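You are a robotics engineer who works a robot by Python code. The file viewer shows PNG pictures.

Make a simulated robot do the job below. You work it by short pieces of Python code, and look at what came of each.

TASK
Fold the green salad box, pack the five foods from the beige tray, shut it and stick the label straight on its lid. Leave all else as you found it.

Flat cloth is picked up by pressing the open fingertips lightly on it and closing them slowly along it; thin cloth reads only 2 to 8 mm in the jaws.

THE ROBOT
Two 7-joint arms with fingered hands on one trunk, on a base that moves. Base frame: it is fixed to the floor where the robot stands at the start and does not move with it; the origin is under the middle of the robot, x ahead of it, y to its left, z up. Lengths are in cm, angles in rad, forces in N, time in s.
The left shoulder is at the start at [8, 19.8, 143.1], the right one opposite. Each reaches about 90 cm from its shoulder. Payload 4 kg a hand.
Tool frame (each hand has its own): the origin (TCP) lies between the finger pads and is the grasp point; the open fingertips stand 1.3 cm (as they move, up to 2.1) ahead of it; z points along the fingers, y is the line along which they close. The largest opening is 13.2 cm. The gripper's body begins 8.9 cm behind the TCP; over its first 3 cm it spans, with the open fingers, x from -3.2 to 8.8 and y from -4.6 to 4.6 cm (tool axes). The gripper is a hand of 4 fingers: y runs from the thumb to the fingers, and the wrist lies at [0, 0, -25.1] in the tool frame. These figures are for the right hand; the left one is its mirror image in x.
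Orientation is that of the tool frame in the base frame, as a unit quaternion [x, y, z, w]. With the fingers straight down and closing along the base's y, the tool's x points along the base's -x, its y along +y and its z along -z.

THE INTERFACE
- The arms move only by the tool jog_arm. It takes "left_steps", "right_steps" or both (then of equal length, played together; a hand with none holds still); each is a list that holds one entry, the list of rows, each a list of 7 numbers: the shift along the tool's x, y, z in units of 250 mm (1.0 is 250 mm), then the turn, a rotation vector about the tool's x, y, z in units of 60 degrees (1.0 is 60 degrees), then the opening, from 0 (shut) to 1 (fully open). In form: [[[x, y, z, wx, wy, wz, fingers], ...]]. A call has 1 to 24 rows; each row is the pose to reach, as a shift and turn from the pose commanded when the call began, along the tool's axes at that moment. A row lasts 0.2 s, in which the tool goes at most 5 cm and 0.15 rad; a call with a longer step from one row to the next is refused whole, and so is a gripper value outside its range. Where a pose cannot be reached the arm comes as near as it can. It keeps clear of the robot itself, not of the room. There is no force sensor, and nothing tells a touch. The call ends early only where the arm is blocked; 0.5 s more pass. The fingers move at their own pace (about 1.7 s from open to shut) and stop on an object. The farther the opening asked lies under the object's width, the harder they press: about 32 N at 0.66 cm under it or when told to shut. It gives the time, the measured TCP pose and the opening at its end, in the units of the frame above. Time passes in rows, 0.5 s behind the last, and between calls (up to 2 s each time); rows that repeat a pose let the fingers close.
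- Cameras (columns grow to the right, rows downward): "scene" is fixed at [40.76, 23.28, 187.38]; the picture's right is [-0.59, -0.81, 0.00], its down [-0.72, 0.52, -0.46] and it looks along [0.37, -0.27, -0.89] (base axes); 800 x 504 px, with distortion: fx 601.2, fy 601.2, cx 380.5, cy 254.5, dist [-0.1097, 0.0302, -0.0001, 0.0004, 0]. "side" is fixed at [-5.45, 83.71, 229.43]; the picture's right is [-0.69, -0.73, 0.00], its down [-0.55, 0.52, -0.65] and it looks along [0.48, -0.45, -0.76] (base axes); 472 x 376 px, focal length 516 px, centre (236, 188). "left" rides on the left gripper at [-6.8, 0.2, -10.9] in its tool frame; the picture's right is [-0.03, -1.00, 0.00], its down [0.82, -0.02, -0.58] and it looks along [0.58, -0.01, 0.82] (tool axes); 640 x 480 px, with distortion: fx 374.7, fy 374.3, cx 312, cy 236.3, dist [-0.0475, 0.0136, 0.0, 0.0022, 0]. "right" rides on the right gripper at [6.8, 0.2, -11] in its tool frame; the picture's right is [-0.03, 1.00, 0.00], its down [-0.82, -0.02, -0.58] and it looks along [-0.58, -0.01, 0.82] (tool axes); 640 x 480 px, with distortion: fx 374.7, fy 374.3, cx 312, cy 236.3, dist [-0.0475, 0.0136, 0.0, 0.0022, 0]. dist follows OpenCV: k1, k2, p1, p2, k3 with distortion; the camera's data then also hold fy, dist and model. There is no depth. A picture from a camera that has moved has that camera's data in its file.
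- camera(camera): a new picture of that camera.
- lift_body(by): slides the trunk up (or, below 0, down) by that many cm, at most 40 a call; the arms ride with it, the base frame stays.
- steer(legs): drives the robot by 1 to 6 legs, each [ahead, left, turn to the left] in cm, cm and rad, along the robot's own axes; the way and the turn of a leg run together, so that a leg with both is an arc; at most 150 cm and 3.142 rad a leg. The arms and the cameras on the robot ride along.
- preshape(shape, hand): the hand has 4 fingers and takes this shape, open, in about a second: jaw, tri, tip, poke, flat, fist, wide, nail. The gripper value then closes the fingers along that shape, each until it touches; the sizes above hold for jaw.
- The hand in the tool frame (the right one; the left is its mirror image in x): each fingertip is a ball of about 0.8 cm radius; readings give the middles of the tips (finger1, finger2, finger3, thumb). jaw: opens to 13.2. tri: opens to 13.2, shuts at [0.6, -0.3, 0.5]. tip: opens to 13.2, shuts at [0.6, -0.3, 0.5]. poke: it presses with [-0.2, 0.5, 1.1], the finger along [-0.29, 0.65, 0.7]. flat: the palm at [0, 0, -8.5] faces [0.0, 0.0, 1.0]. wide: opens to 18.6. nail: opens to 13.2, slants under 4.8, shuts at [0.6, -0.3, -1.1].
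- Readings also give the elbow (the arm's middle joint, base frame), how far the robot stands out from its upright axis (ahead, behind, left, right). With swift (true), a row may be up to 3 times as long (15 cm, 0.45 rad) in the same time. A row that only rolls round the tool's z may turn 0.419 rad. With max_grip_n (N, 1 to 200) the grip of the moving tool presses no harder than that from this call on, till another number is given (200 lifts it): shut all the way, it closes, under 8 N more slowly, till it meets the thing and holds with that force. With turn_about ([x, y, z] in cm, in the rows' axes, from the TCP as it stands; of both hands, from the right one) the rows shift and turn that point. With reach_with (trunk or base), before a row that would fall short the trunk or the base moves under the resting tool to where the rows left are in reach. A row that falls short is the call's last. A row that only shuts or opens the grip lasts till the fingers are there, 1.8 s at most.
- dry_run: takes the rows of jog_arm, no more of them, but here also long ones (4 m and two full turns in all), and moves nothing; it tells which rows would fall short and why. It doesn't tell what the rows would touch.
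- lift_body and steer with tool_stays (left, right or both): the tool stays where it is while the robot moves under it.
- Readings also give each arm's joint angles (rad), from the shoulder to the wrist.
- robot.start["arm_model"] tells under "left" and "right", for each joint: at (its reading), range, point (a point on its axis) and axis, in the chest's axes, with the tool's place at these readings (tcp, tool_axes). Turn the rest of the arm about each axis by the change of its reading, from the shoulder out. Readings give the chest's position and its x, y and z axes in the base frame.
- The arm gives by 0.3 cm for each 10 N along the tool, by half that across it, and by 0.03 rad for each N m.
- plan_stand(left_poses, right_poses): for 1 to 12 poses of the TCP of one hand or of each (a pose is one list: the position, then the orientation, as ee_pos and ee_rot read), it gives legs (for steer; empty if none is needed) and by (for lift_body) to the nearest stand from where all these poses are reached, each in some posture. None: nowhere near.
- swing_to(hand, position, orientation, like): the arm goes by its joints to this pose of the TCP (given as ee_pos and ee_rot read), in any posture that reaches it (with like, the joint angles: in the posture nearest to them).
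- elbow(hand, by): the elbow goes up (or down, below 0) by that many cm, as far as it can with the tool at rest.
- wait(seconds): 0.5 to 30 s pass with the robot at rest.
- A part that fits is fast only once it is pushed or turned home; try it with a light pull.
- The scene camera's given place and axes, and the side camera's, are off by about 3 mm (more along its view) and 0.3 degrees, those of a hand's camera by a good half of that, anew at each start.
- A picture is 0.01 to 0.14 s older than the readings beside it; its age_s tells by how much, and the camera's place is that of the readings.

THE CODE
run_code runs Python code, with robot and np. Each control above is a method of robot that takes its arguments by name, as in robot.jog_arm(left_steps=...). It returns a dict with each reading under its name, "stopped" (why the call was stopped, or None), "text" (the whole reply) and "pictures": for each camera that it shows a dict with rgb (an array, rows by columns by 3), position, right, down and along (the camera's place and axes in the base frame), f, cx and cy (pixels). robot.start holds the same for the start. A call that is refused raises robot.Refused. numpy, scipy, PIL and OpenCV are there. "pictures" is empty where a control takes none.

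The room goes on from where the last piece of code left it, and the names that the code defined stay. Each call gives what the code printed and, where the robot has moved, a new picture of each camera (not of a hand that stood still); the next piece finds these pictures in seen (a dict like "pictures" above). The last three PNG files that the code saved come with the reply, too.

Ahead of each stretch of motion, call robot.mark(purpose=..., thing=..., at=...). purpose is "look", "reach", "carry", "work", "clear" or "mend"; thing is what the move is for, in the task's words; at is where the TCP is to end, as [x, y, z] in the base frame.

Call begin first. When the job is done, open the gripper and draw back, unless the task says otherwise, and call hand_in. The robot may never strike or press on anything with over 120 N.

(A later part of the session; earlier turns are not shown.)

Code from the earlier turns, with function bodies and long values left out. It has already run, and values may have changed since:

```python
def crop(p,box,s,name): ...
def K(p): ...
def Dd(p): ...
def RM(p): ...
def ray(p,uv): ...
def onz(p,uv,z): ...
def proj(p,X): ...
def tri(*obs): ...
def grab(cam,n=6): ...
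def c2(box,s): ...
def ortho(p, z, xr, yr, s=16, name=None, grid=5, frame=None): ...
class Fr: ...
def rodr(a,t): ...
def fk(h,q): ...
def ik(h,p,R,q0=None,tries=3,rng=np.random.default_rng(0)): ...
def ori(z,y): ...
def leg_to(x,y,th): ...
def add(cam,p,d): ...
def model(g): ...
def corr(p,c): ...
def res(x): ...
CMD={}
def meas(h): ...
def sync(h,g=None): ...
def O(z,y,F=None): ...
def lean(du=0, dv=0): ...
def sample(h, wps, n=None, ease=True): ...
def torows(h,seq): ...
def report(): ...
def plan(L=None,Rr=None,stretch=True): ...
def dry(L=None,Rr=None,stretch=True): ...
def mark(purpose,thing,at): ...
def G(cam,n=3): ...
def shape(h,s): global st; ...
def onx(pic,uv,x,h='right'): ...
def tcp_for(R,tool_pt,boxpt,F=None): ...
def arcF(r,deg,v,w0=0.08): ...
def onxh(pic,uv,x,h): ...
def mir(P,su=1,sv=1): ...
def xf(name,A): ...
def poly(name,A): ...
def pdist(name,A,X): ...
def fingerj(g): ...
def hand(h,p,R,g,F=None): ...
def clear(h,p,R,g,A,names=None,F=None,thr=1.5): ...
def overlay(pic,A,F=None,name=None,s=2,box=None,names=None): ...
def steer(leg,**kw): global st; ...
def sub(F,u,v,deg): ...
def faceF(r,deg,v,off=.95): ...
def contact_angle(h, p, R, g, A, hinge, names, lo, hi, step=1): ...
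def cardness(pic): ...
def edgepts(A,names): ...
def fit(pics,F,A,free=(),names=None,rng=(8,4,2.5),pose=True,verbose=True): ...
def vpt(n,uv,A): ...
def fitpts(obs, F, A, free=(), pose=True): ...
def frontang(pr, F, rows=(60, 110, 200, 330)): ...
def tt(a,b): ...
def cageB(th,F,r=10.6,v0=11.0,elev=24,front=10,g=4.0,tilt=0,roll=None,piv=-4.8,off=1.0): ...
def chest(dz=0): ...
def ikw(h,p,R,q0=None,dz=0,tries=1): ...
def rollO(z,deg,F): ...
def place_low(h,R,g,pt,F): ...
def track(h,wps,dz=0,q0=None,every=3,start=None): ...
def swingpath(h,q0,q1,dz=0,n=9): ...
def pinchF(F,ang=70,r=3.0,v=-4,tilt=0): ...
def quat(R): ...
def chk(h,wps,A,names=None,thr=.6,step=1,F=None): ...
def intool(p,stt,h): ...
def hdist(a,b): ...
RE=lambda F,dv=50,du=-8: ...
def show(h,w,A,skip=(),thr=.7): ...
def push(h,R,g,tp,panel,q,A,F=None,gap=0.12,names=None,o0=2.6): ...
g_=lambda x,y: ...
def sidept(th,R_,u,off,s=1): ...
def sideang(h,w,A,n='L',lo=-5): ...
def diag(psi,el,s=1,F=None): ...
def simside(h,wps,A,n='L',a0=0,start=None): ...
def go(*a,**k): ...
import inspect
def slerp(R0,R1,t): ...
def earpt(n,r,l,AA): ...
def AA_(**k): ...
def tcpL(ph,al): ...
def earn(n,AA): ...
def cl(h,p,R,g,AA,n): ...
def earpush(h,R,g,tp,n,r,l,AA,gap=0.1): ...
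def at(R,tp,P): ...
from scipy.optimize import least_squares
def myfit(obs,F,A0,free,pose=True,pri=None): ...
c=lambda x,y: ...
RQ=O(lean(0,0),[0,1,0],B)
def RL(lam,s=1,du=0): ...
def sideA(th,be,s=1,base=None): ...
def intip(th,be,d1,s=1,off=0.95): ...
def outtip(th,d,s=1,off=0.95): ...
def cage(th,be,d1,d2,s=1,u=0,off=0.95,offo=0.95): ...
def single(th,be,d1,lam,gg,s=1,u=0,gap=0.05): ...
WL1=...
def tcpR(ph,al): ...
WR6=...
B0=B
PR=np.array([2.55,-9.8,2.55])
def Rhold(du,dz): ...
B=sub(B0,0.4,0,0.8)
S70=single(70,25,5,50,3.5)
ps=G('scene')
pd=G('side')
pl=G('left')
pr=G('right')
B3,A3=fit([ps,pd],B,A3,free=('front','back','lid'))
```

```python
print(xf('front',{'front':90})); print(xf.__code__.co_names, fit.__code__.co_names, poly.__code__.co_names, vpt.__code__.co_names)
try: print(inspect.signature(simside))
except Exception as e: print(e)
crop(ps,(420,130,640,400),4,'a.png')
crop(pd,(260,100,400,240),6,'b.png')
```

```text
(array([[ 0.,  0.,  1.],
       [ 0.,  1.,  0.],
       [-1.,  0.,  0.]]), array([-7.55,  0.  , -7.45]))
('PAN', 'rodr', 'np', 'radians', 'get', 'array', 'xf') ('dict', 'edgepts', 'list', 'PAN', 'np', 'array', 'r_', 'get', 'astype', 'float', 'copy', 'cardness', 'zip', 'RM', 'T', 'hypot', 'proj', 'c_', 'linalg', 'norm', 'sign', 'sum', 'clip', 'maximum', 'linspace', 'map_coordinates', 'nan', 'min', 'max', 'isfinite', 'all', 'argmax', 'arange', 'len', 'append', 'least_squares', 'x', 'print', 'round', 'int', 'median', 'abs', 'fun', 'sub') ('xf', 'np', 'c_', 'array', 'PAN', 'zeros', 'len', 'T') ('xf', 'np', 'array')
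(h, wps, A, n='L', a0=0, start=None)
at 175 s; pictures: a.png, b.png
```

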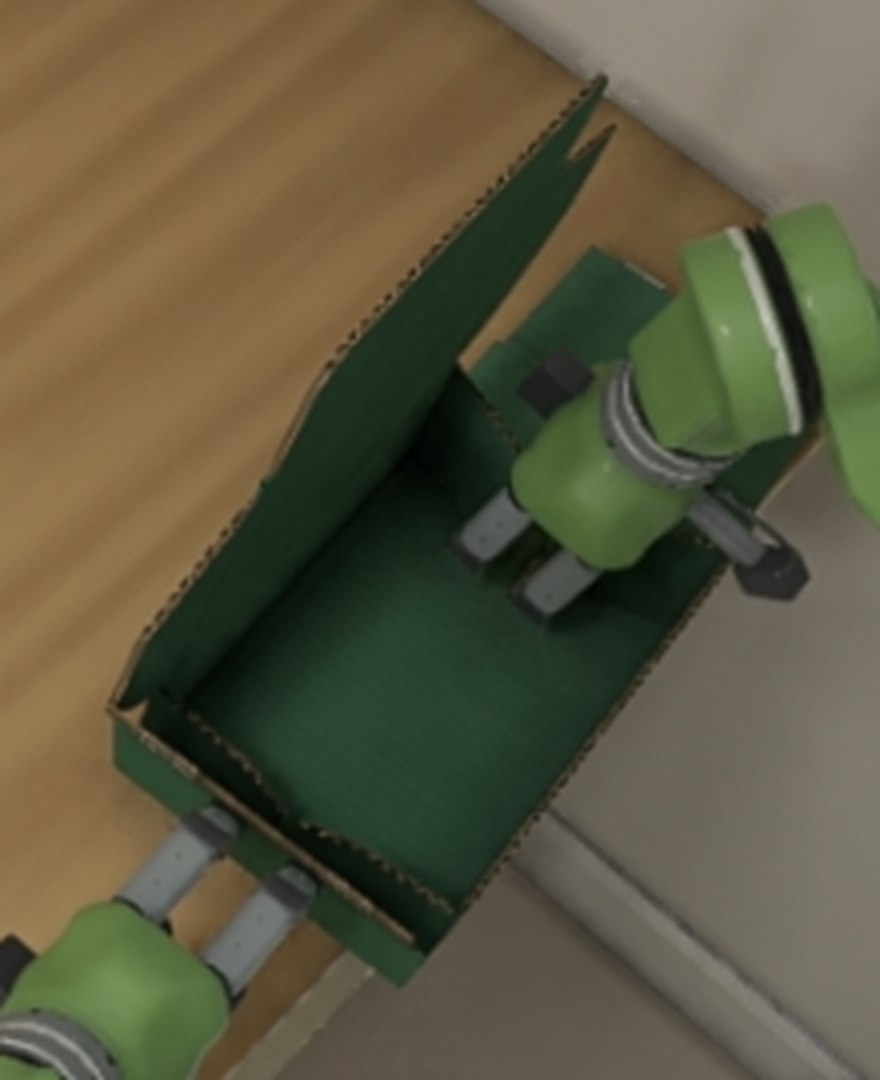

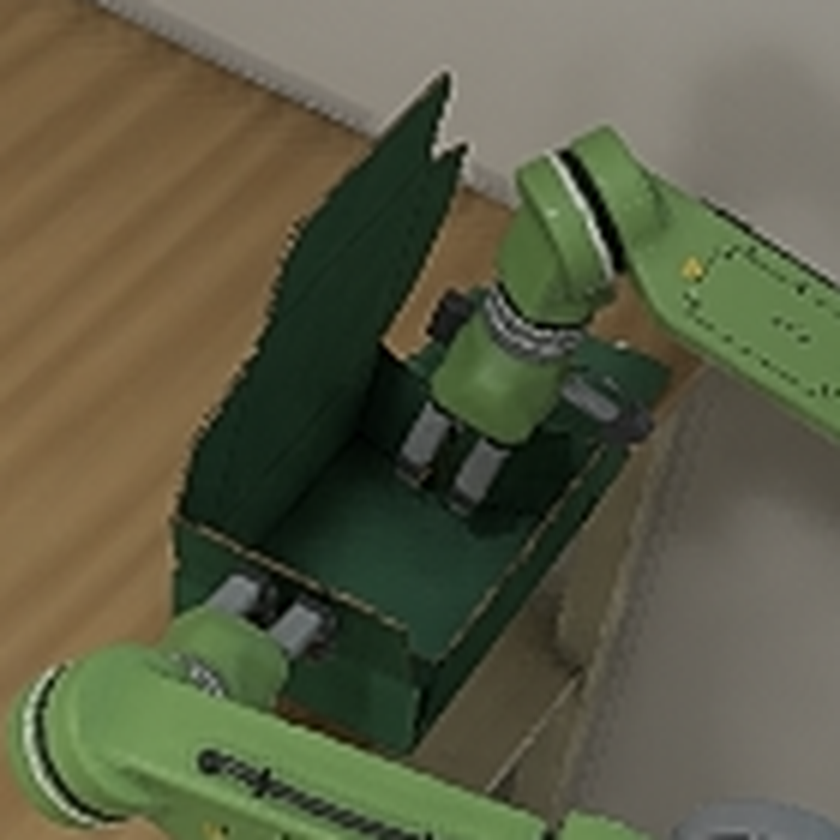

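```python
_xf0=xf
def xf(name,A):
    R,t=_xf0(name,A)
    if name=='base' and A.get('roll',0):
        a=np.radians(A['roll']); Q=np.array([[1,0,0],[0,np.cos(a),-np.sin(a)],[0,np.sin(a),np.cos(a)]]); c=np.array([0,A.get('rpiv',-12.),0])
        return Q@R, Q@(t-c)+c
    return R,t
print(vpt('front',(-15,11),{'roll':6,'front':90}),vpt('base',(0,12),{'roll':6}))
cs=lambda x,y:(420+x/4-.375,130+y/4-.375); cd=lambda x,y:(260+x/6-.42,100+y/6-.42); h2=lambda x,y:(x/2-.25,y/2-.25)
obs=[(ps,'inL',(7.0,27.45),cs(110,711)),(ps,'inL',(-7.0,27.45),cs(412,941)),(ps,'outL',(-7.7,19.55),cs(402,988)),(ps,'outL',(7.7,19.55),cs(112,765)),
 (ps,'dustR',(27,-17.55),cs(612,126)),(ps,'lid',(29.95,-11.1),cs(568,160)),(ps,'lid',(29.95,11.1),cs(265,480)),(ps,'inR',(7.0,-27.45),cs(594,246)),(ps,'back',(15.05,-11.8),cs(457,364)),(ps,'front',(-15.12,11.8),cs(457,915)),
 (pd,'inL',(7.0,27.45),cd(175,518)),(pd,'inL',(-7.0,27.45),cd(405,630)),(pd,'dustR',(27,-17.55),cd(466,146)),(pd,'lid',(29.95,-11.1),cd(435,158)),(pd,'back',(15.05,-11.8),cd(385,345)),(pd,'front',(-15.12,11.8),cd(430,662)),(pd,'base',(-7.55,12),cd(410,752)),
 (pl,'outL',(7.7,19.55),h2(538,608)),(pl,'outL',(7.7,12),h2(702,487)),
 (pr,'base',(7.55,-12),h2(560,583)),(pr,'earBR',(14.9,-11.8),h2(500,875)),(pr,'earBR',(13.3,-18.95),h2(622,622)),(pr,'earFR',(-13.3,-18.95),h2(585,574)),(pr,'earFR',(-14.6,-16.5),h2(460,515))]
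A5=dict(A3); A5.update(roll=6,dustR=-5)
def myfit(obs,F,A0,free,pose=True,pri=0.05,tie=None):
    def mk(x):
        FF=sub(F,x[0],x[1],x[2]) if pose else F
        a=dict(A0)
        for i,k in enumerate(free): a[k]=x[3+i]
        for k1,k2 in (tie or {}).items(): a[k1]=a[k2]
        return FF,a
    def res(x):
        FF,a=mk(x); r=[]
        for p,n,uv,px in obs:
            P=FF(np.array(vpt(n,uv,a))); w=min(1,np.linalg.norm(P-np.array(p['position']))/60)
            r+=list((np.array(proj(p,P)).ravel()-np.array(px))*w)
        r+=list(x[:3]*[.3,.3,.3])
        r+=[(x[3+i]-A0.get(k,0))*pri for i,k in enumerate(free)]
        return np.array(r)
    s=least_squares(res,np.r_[0,0,0,[A0.get(k,0) for k in free]],loss='soft_l1')
    print(np.round(s.x[:3],2),{k:round(v,1) for k,v in zip(free,s.x[3:])}); print(np.round(s.fun[:2*len(obs)],1))
    return mk(s.x)
B5,A5=myfit(obs,B,A5,['roll','front','back','lid','outL','topL','earFR','earBR','dustR'],tie={'inL':'topL'})
overlay(ps,A5,B5,'a.png',4,(420,130,640,400))
overlay(pl,A5,B5,'b.png',1)
for n,uv in [('inL',(7.0,27.45)),('inL',(7.3,20.2)),('dustL',(22,17.55)),('dustL',(19.5,16.3)),('dustL',(17.3,14.7)),('dustL',(27,17.55))]: print(n,uv,np.round(vpt(n,uv,A5),2))
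```

```text
[-7.55  10.085  9.913] [ 0.    11.858  2.608]
[-0.07  0.41 -0.25] {'roll': np.float64(8.4), 'front': np.float64(89.9), 'back': np.float64(90.7), 'lid': np.float64(1.3), 'outL': np.float64(63.9), 'topL': np.float64(3.8), 'earFR': np.float64(108.0), 'earBR': np.float64(111.6), 'dustR': np.float64(-1.1)}
[ 0.3  0.1  0.2  0.7  1.3 -0.8 -2.7 -4.4  0.2  0.1 -0.4  0.7 -0.3  1.6 -4.   8.5  0.1 -0.6  0.1 -0.4 -0.1 -0.2  0.2 -0.5 -0.3 -0.6 -0.4 -1.  -0.6 -0.7  1.5
 -0.8  0.   0.3  5.5  3.9  0.3  0.6 -0.9 -2.4 -1.1 -1.4  0.  -0.1 -0.2 -1.6  0.  -0.7]
inL (7.0, 27.45) [ 7.   15.47 18.54]
inL (7.3, 20.2) [ 7.3  14.19 11.41]
dustL (22, 17.55) [ 7.23 15.12 18.68]
dustL (19.5, 16.3) [ 7.31 14.25 16.03]
dustL (17.3, 14.7) [ 7.39 12.99 13.62]
dustL (27, 17.55) [ 7.05 14.4  23.63]
at 175 s; pictures: a.png, b.png
```

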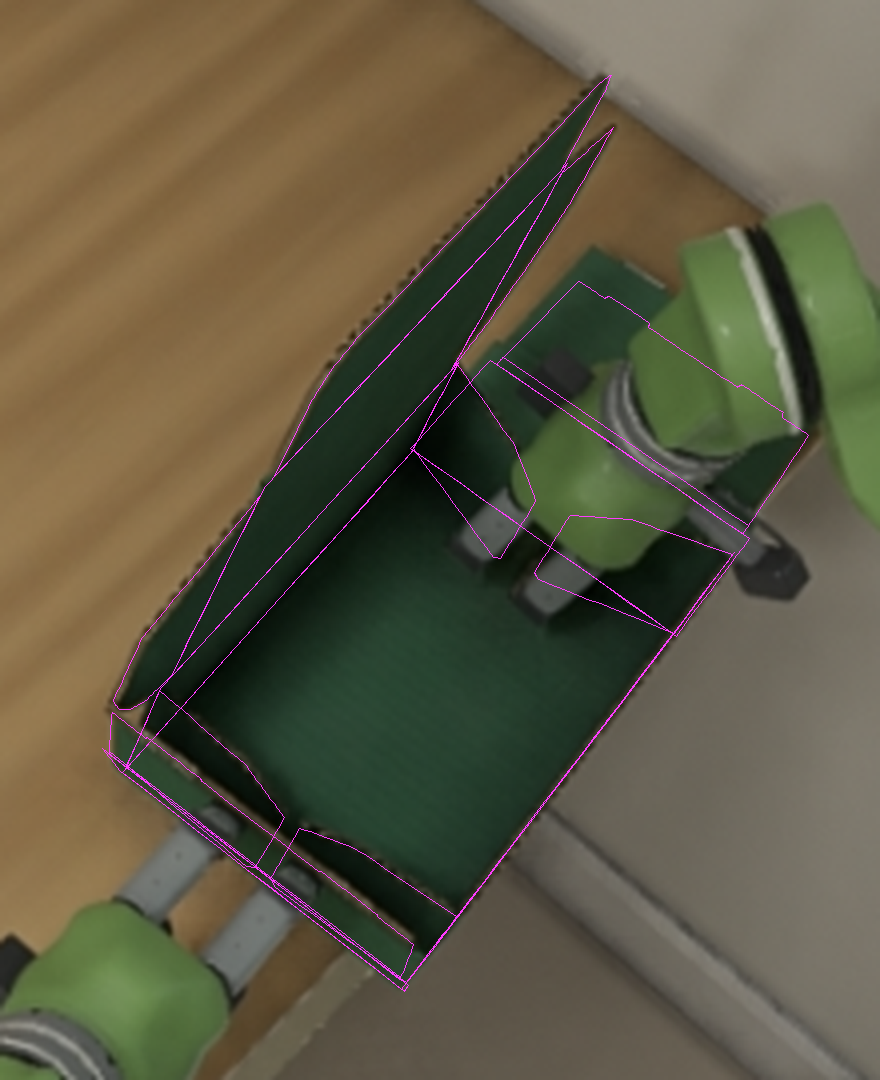

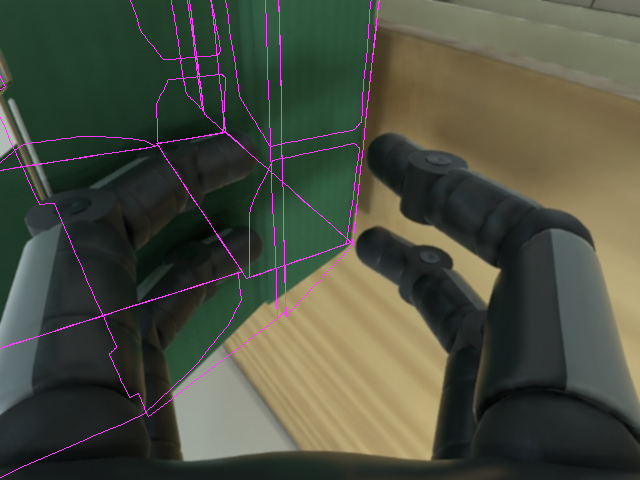

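```python
PFp=np.array([-0.95,-10.15,1.6])   # front pinch point at zero force (B0)
def Rhold2(du,dz):
    R=O(lean(du,0),[0,1,0],B0)
    return (B0(PFp+[0,0,dz]-(B0.R.T@R)@np.array([1.8,0,0])),R,0)
print(np.round(B0.inv(CMD['right'][0]+CMD['right'][1]@np.array([1.8,0,0])),2))
w=Rhold2(-18.5,-1.0)
mark('mend','back wall of the box',w[0])
go(None,[w+(-4,)])
ps=G('scene'); pd=G('side'); pl=G('left'); pr=G('right')
A3=sideA(72,20,1,AA_(front=90.5,back=87,earBL=88,earFL=88,earFR=106,earBR=109))
overlay(ps,A3,B,'a.png',4,(420,130,640,400))
overlay(pr,A3,B,'b.png',1)
overlay(pl,A3,B,'c.png',2)
```

```text
[-1.   -9.8   0.87]
left tcp [-0.41 17.72 11.72] err [-0.41  0.51  0.45] rot [-0.4 -0.3 -0.1] w 3.4 q [ 0.29 -0.18  1.07  0.79  1.69 -2.25 -0.81]
   tips [[-2.21, 15.72, 13.43], [1.34, 15.62, 13.33], [1.38, 18.92, 9.32], [-2.32, 19.0, 9.35]]
right tcp [ 0.38 -9.89  2.27] err [0.16 0.26 1.1 ] rot [0.3 0.1 0. ] w 1.65 q [-0.12 -0.05  0.41  1.5   2.55  1.85  1.02]
   tips [[-1.38, -9.35, 1.69], [2.08, -9.29, 2.99], [2.08, -10.71, 2.74], [-1.2, -10.68, 1.62]]
clock 176.5 stopped None trunk [-77.2, 6.8]
at 176 s; pictures: scene, right, side, a.png, b.png, c.png
```

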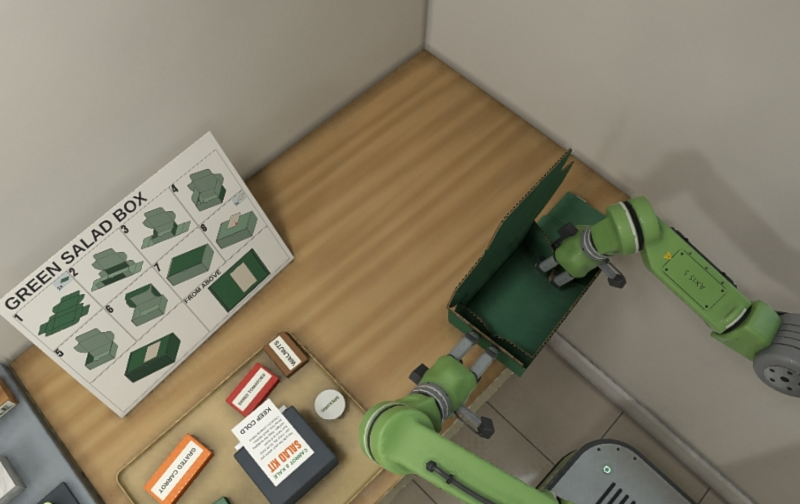

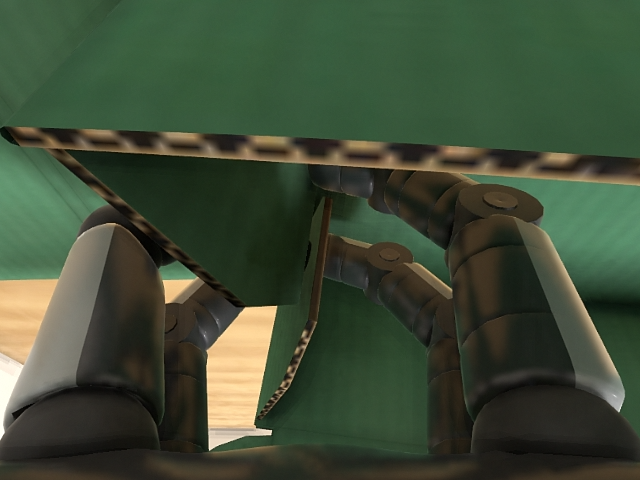

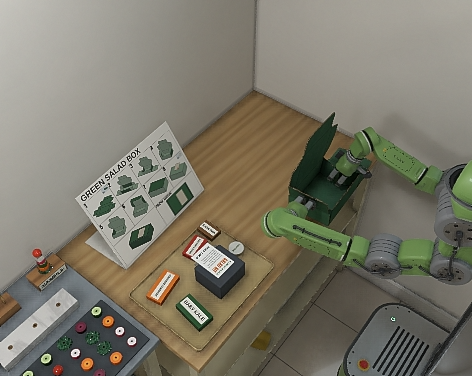

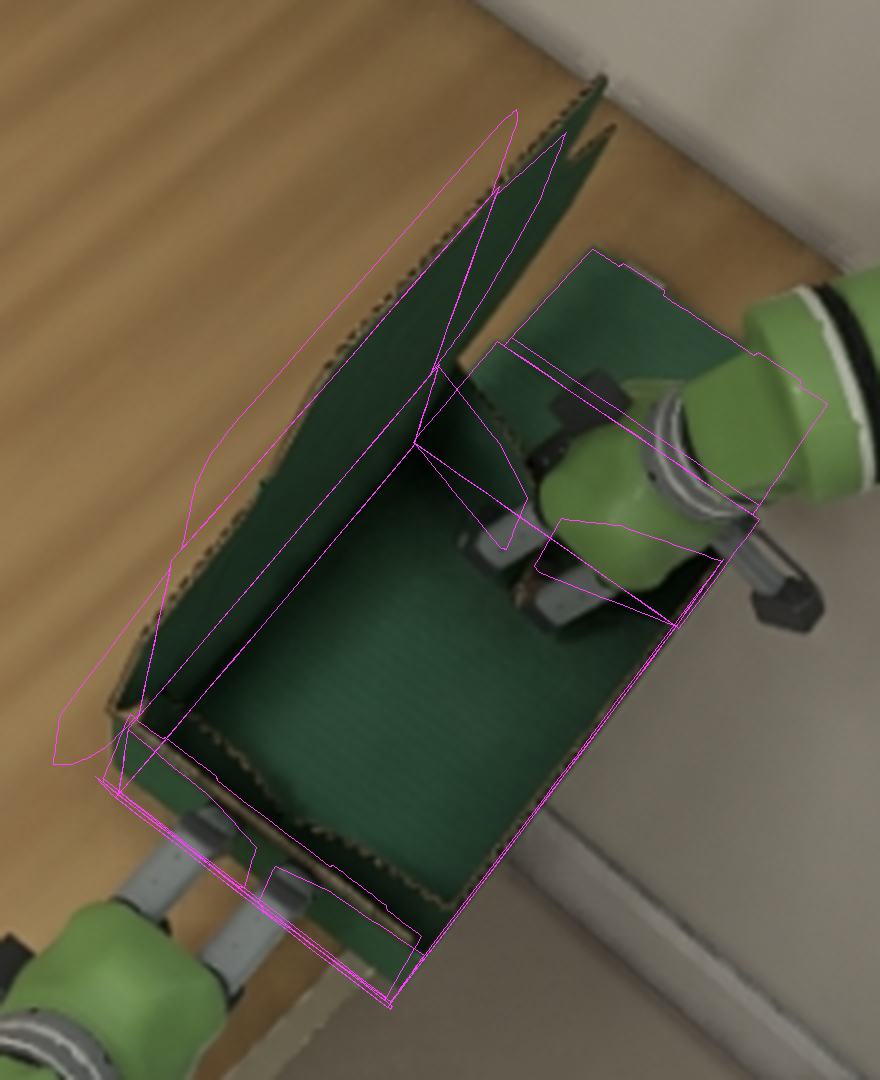

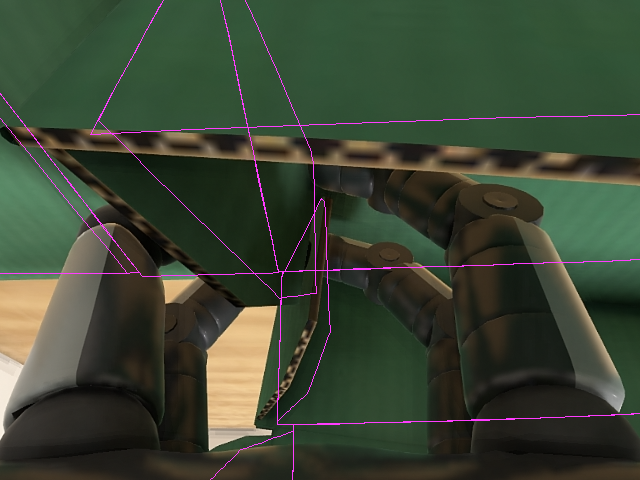

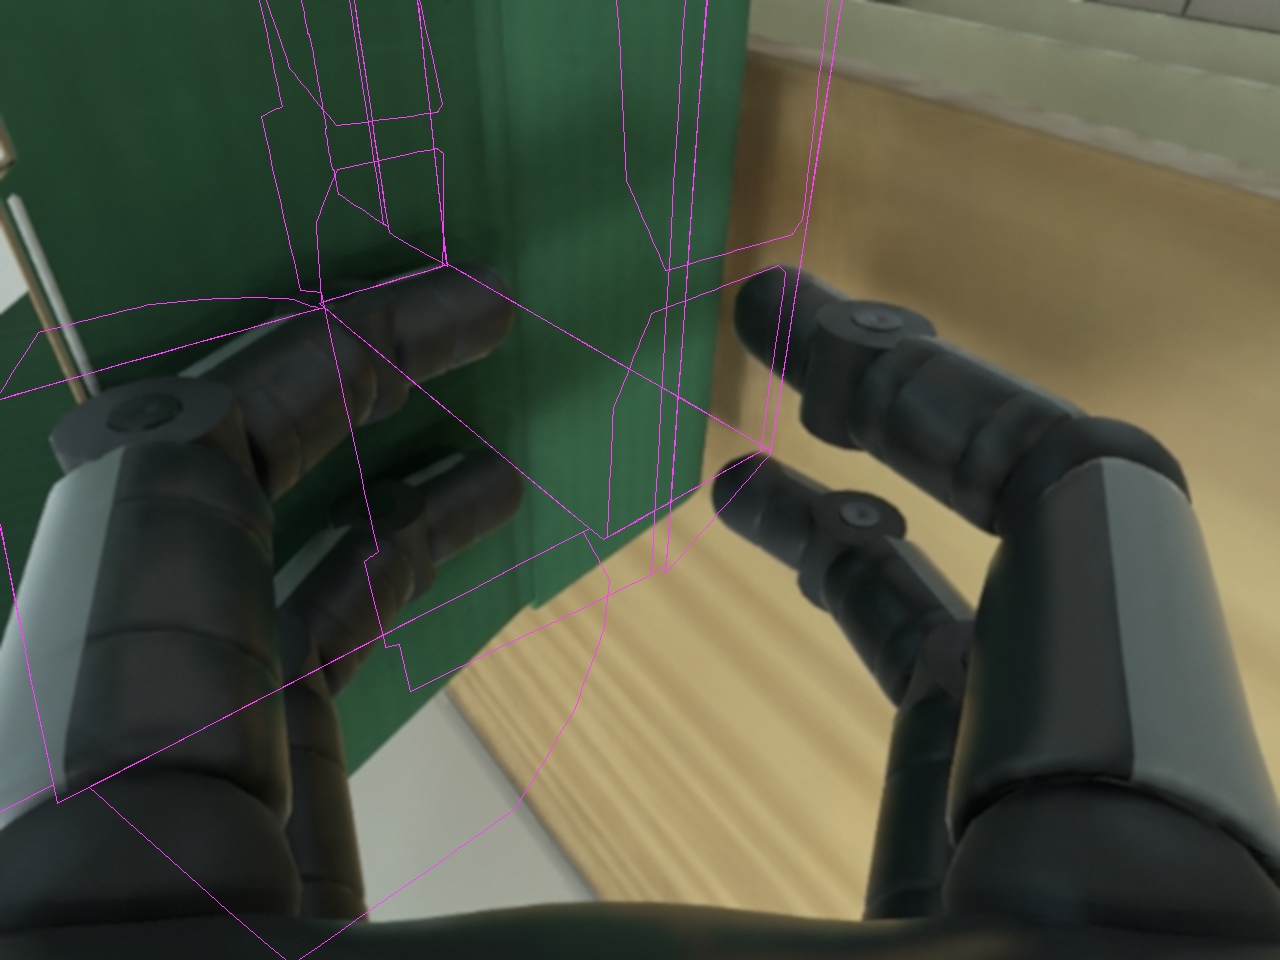

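```python
S56=single(56,10,5,50,3.5)
print(np.round(B.inv(S56[0]),2))
mark('mend','left side wall of the box',S56[0])
go([S56[:3]+(1.3,)],None)
ps=G('scene'); pd=G('side'); pl=G('left'); pr=G('right')
A3=sideA(56,10,1,AA_(front=90.5,back=87,earBL=88,earFL=88,earFR=106,earBR=109))
B3,A3=fit([ps,pd],B,A3,free=('front','back','lid'))
overlay(ps,A3,B3,'a.png',4,(420,130,640,400))
overlay(pr,A3,B,'b.png',1)
overlay(pl,A3,B,'c.png',1)
```

```text
[-0.   22.07  9.21]
left tcp [-0.26 22.19  9.46] err [-0.26  0.12  0.25] rot [-0.2 -0.2 -0.2] w 3.4 q [ 0.39 -0.11  1.01  0.72  1.71 -2.31 -0.89]
   tips [[-2.09, 20.18, 11.04], [1.46, 20.23, 11.1], [1.53, 23.39, 7.06], [-2.17, 23.49, 7.09]]
right tcp [ 0.43 -9.9   1.99] err [0.21 0.25 0.82] rot [-0.4 -0.2 -0.1] w 1.64 q [-0.13 -0.06  0.4   1.5   2.54  1.84  1.04]
   tips [[-1.33, -9.37, 1.4], [2.17, -9.3, 2.57], [2.1, -10.64, 2.54], [-1.21, -10.59, 1.38]]
clock 178.5 stopped None trunk [-77.2, 6.8]
fit [ 0.36 -0.23  0.28 89.68 91.84  0.95] n [272, 179] med 0.138
at 178 s; pictures: scene, left, side, a.png, b.png, c.png
```

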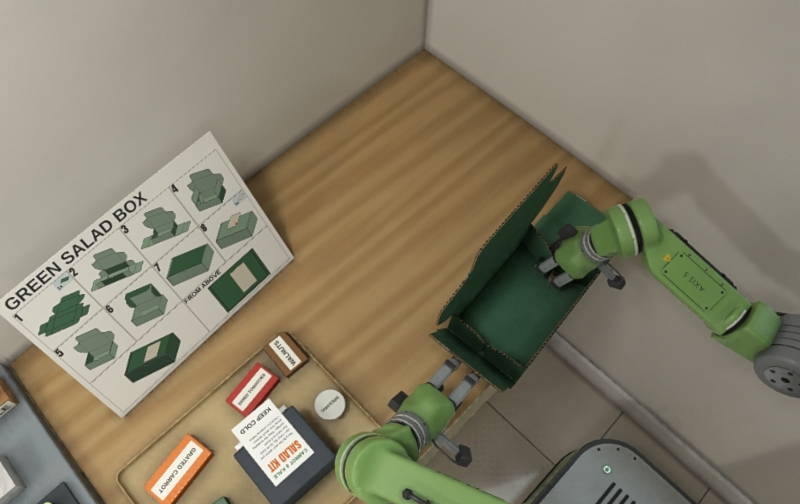

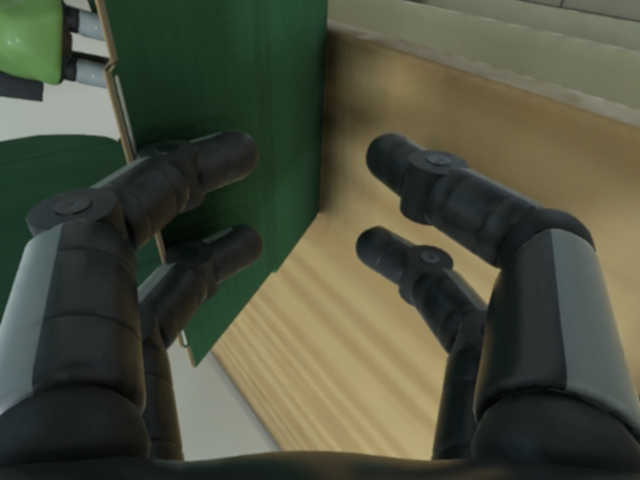

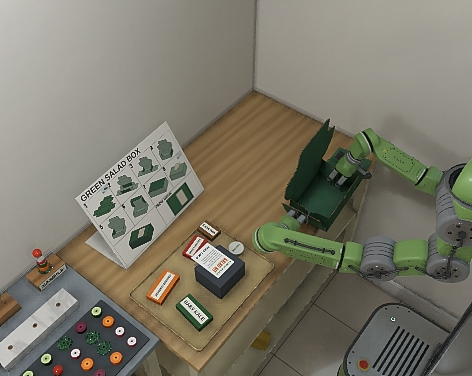

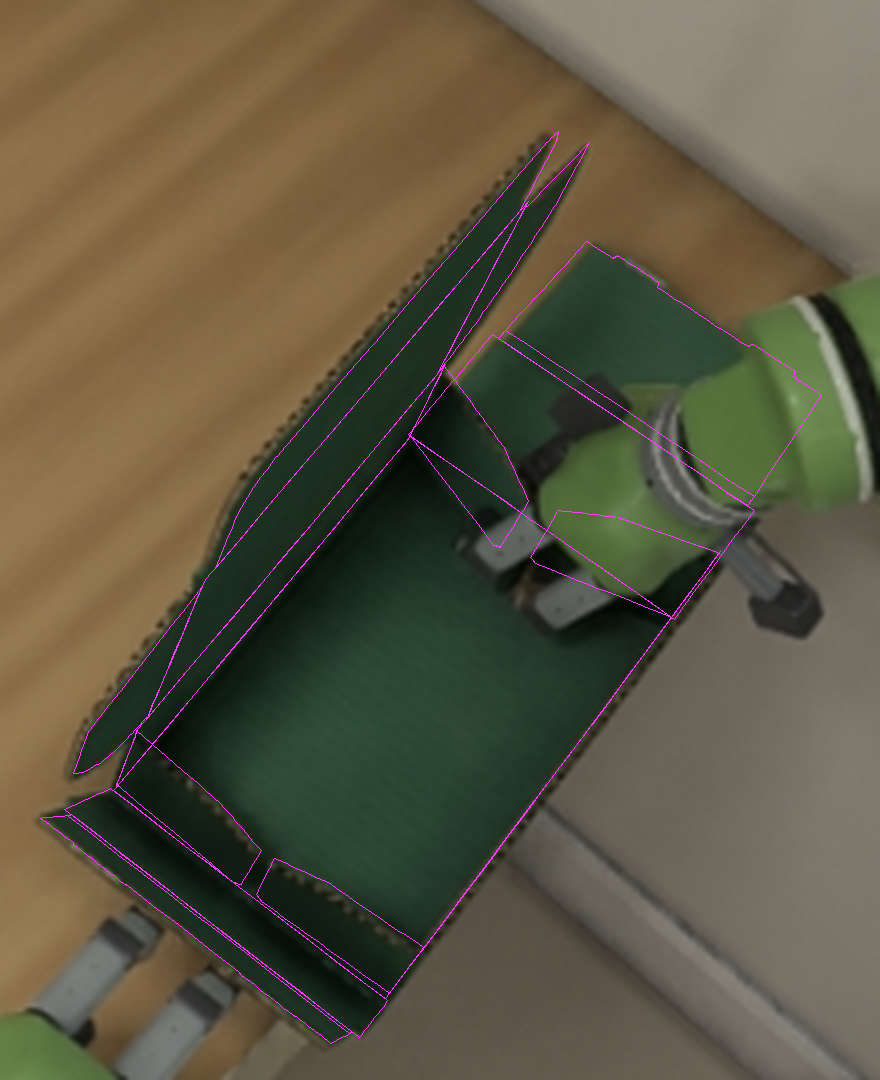

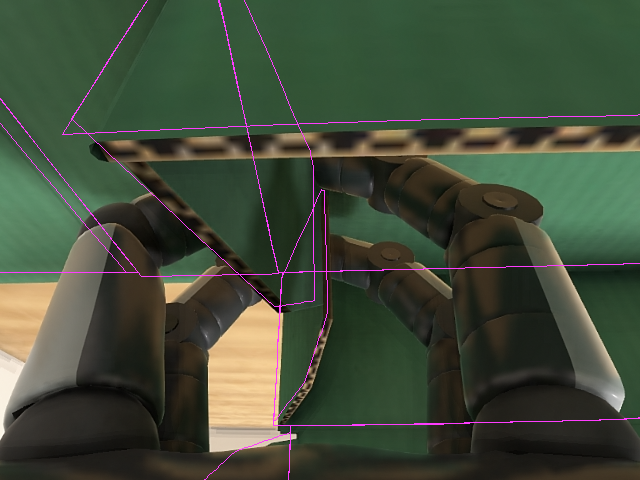

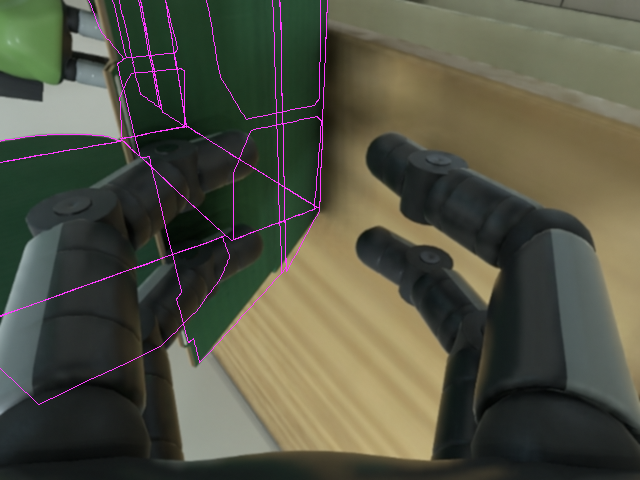

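```python
PFp=np.array([-0.85,-10.5,1.3])
w=Rhold2(-28,-1.0)
print(dry(None,[w+(-4,)])['text'][:30])
mark('mend','back wall of the box',w[0])
go(None,[w+(-4,)])
ps=G('scene'); pd=G('side'); pl=G('left'); pr=G('right')
A3=sideA(56,10,1,AA_(front=91.5,back=87.5,earBL=88,earFL=88,earFR=103,earBR=106))
B3,A3=fit([ps,pd],B,A3,free=('front','back','lid'))
overlay(ps,A3,B3,'a.png',4,(420,130,640,400))
overlay(pr,A3,B,'b.png',1)
overlay(pl,A3,B,'c.png',1)
```

```text
4 rows: every row is in reach
right fingertips at the last pose, as now bent (base frame): [[60.5, -31.6, 84.3], [63.5, -30.8, 86.0], [63.8, -32.1, 86.0], [60.8, -32.8, 84.3]]
every row is in reach
right fi
left tcp [-0.26 22.21  9.45] err [-0.26  0.15  0.24] rot [-0.2 -0.2 -0.2] w 3.4 q [ 0.39 -0.11  1.01  0.71  1.71 -2.31 -0.89]
   tips [[-2.08, 20.21, 11.03], [1.47, 20.26, 11.09], [1.54, 23.42, 7.05], [-2.16, 23.51, 7.08]]
right tcp [  0.36 -10.15   2.22] err [0.17 0.35 1.07] rot [ 0.   0.9 -0.3] w 1.56 q [-0.12 -0.15  0.37  1.61  2.63  1.63  1.13]
   tips [[-1.25, -9.53, 1.36], [2.04, -9.68, 3.08], [2.08, -10.99, 3.01], [-1.32, -10.63, 1.34]]
clock 179.7 stopped None trunk [-77.2, 6.8]
fit [ 0.31 -0.21  0.15 87.53 88.3   1.05] n [282, 173] med 0.132
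at 180 s; pictures: scene, right, side, a.png, b.png, c.png
```

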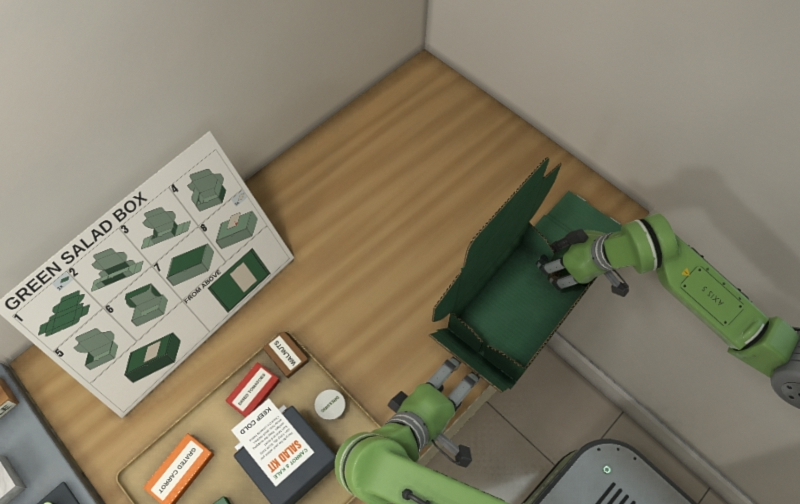

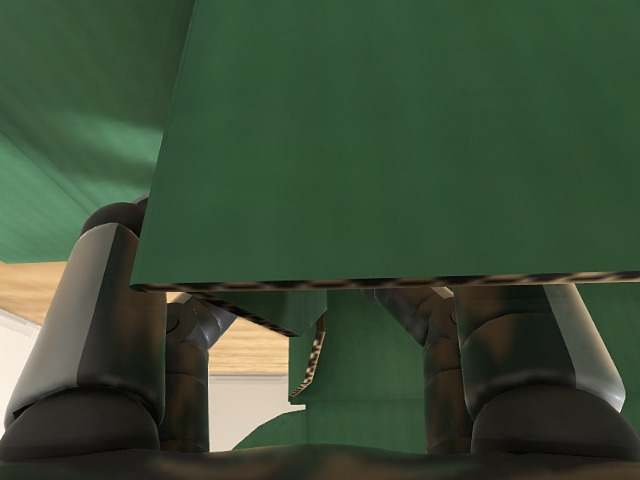

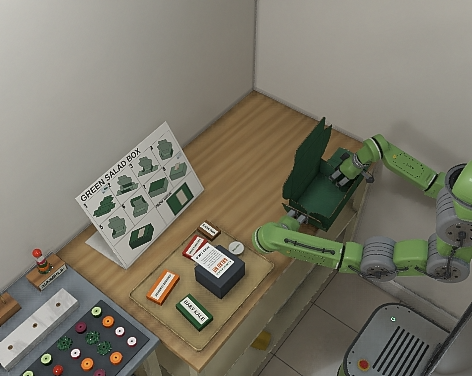

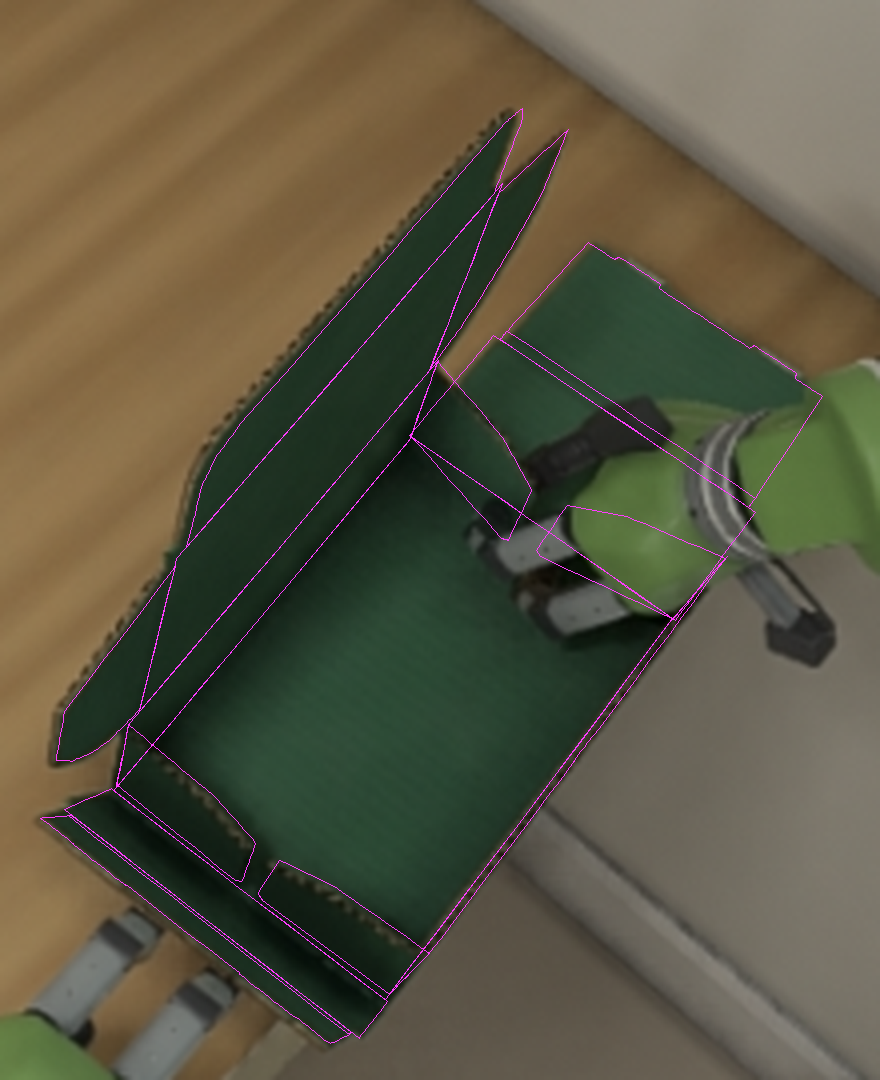

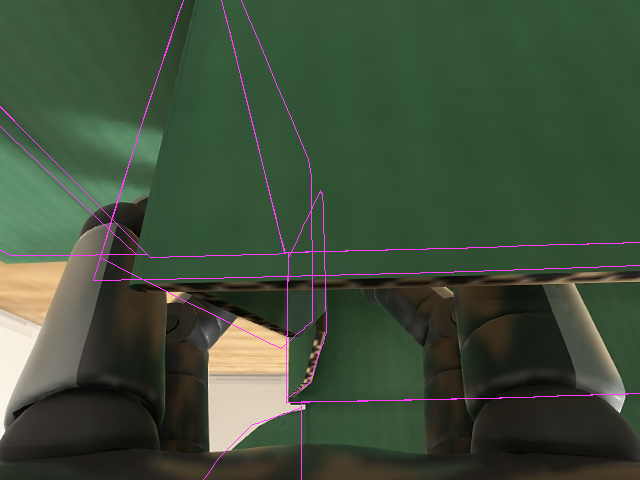

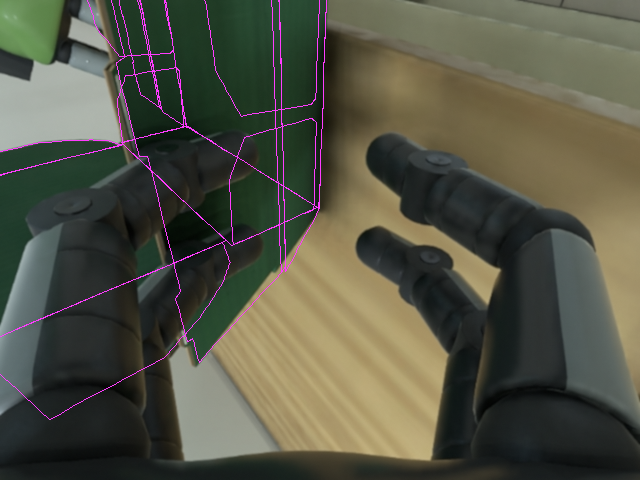

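```python
A=AA_(front=90.5,back=87.5,earBL=90,earFL=90,earFR=103,earBR=106,lid=1)
ERR=B.d([0.25,-0.2,-0.3])
def W_(t,sp=1.2): return (t[0]+ERR,t[1],t[2],sp)
C1=single(80,32,5,50,4.8); C2=cage(88,55,5.2,6.6)
print(np.round(B.inv(C1[0]),2),np.round(B.inv(C2[0]),2),C2[2:])
mark('work','left side wall of the box',C2[0])
go([W_(S70,1.5),W_(C1),W_(C2)],None)
ps=G('scene'); pd=G('side'); pl=G('left')
A3=sideA(88,55,1)
overlay(ps,A3,B,'a.png',4,(420,130,640,400))
overlay(pl,A3,B,'c.png',2)
```

```text
[-0.   14.7  11.05] [-0.   11.17  9.72] (np.float64(5.652971256457731), np.float64(48.80185162723622))
left tcp [ 0.03 11.04  9.75] err [-0.22  0.07  0.33] rot [ 0.  -0.2 -0.3] w 5.82 q [ 0.13 -0.16  0.96  0.87  1.55 -2.06 -0.83]
   tips [[-1.81, 8.03, 12.42], [1.79, 8.07, 12.36], [1.9, 12.95, 6.69], [-1.87, 13.03, 6.69]]
right tcp [  0.35 -10.18   2.22] err [0.16 0.32 1.07] rot [ 0.   0.8 -0.3] w 1.56 q [-0.12 -0.16  0.39  1.6   2.64  1.62  1.13]
   tips [[-1.26, -9.56, 1.35], [2.03, -9.71, 3.08], [2.07, -11.02, 3.01], [-1.33, -10.66, 1.34]]
clock 182.0 stopped None trunk [-77.2, 6.8]
at 182 s; pictures: scene, left, side, a.png, c.png
```

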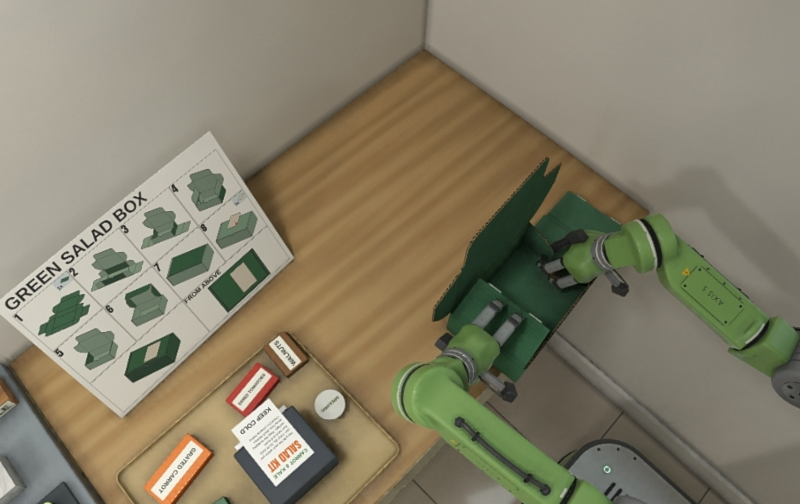

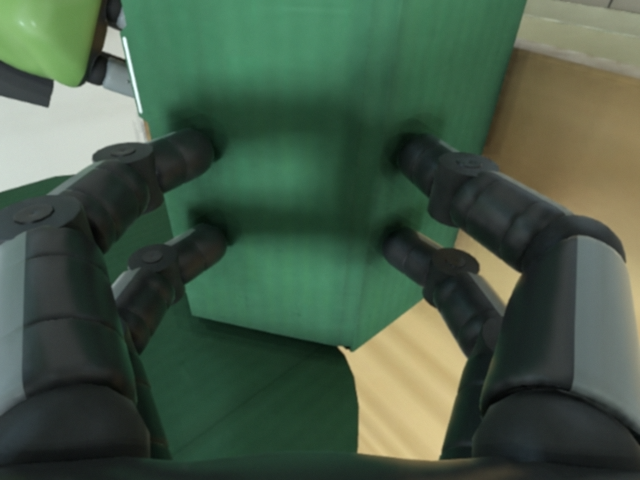

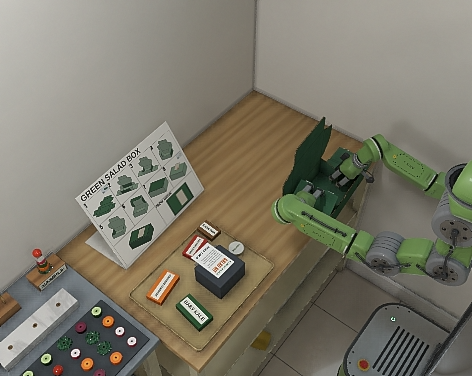

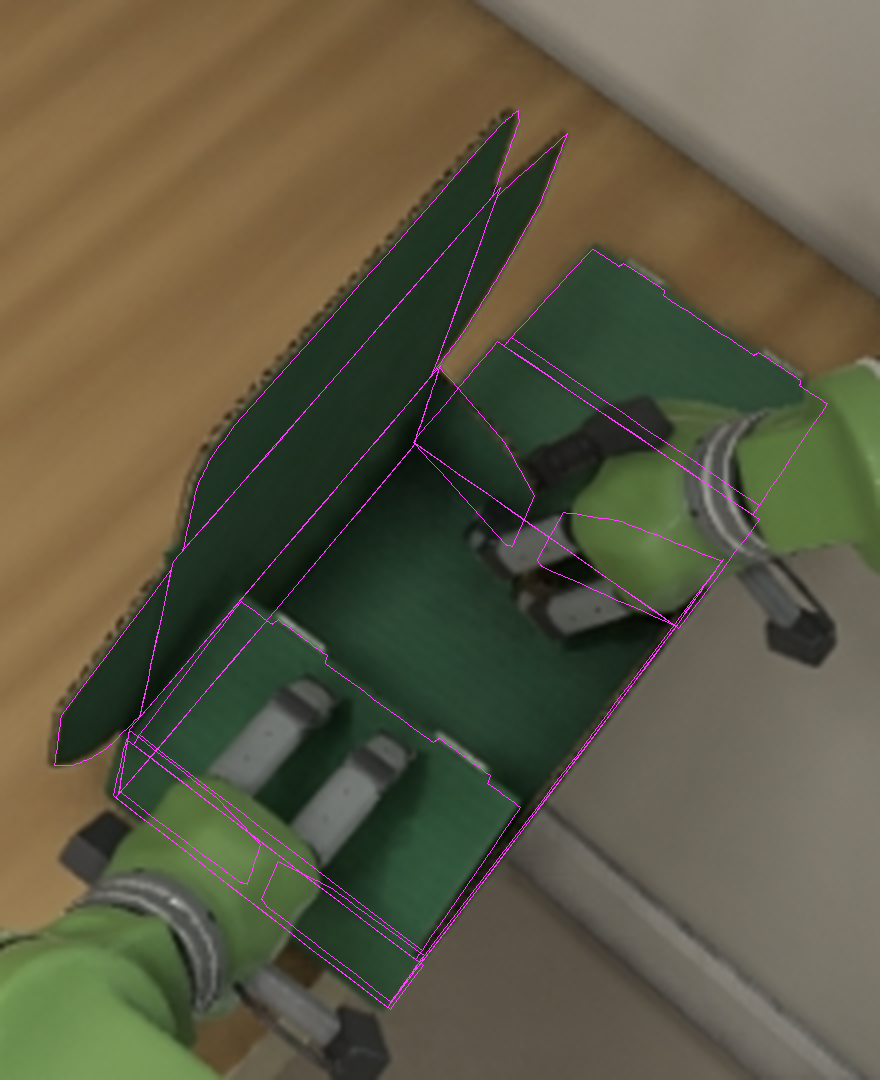

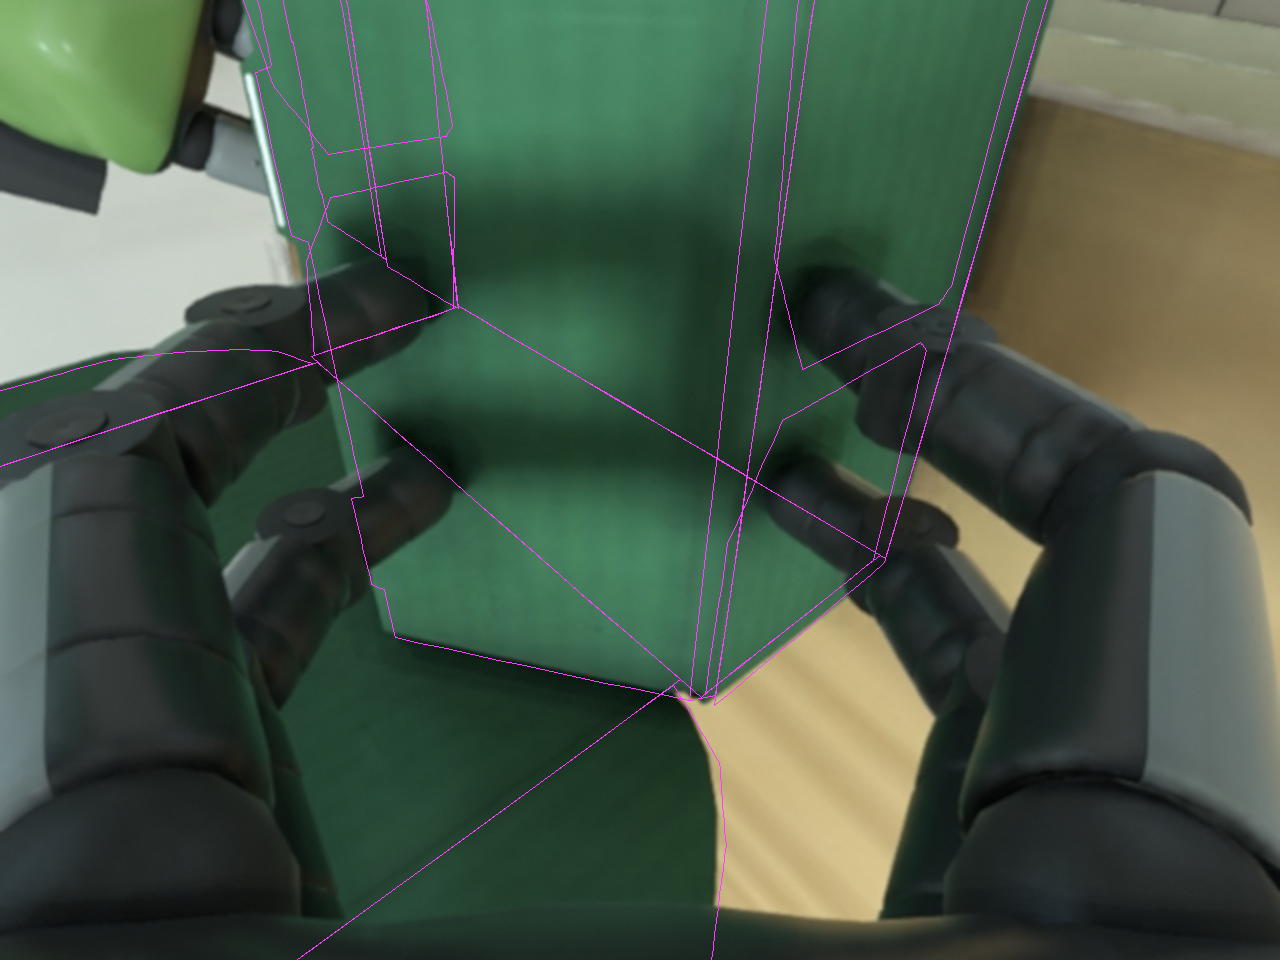

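```python
CS=[cage(89.5,75,5.2,6.5),cage(89.5,95,5.2,6.2),cage(89.5,115,5.2,5.4),cage(89.5,135,5.2,4.3)]
for c_ in CS: print(np.round(B.inv(c_[0]),2),np.round(c_[2:],1))
mark('work','left inner wall of the box',CS[-1][0])
go([W_(c_,1.0) for c_ in CS],None)
ps=G('scene'); pd=G('side'); pl=G('left')
A3=sideA(89.5,135,1)
overlay(ps,A3,B,'a.png',4,(420,130,640,400))
overlay(pl,A3,B,'c.png',2)
```

```text
[ 0.   10.23  8.95] [ 5.6 32.5]
[-0.    9.83  7.93] [ 5.5 19.3]
[0.   9.79 6.59] [ 5.1 10.5]
[ 0.   10.09  5.16] [4.3 5.3]
left tcp [ 0.26 10.15  5.42] err [0.01 0.27 0.56] rot [ 0.4 -0.3  0.2] w 4.15 q [-0.27 -0.04  0.98  0.83  0.81 -2.13 -0.46]
   tips [[-1.54, 7.72, 5.3], [2.04, 7.84, 5.15], [2.06, 12.82, 4.82], [-1.59, 12.76, 4.79]]
right tcp [  0.39 -10.22   2.23] err [0.2  0.28 1.08] rot [-0.1  0.8 -0.3] w 1.56 q [-0.12 -0.16  0.39  1.6   2.64  1.62  1.13]
   tips [[-1.22, -9.6, 1.36], [2.08, -9.75, 3.09], [2.11, -11.06, 3.02], [-1.29, -10.7, 1.35]]
clock 183.9 stopped None trunk [-77.2, 6.8]
at 185 s; pictures: scene, left, side, a.png, c.png
```

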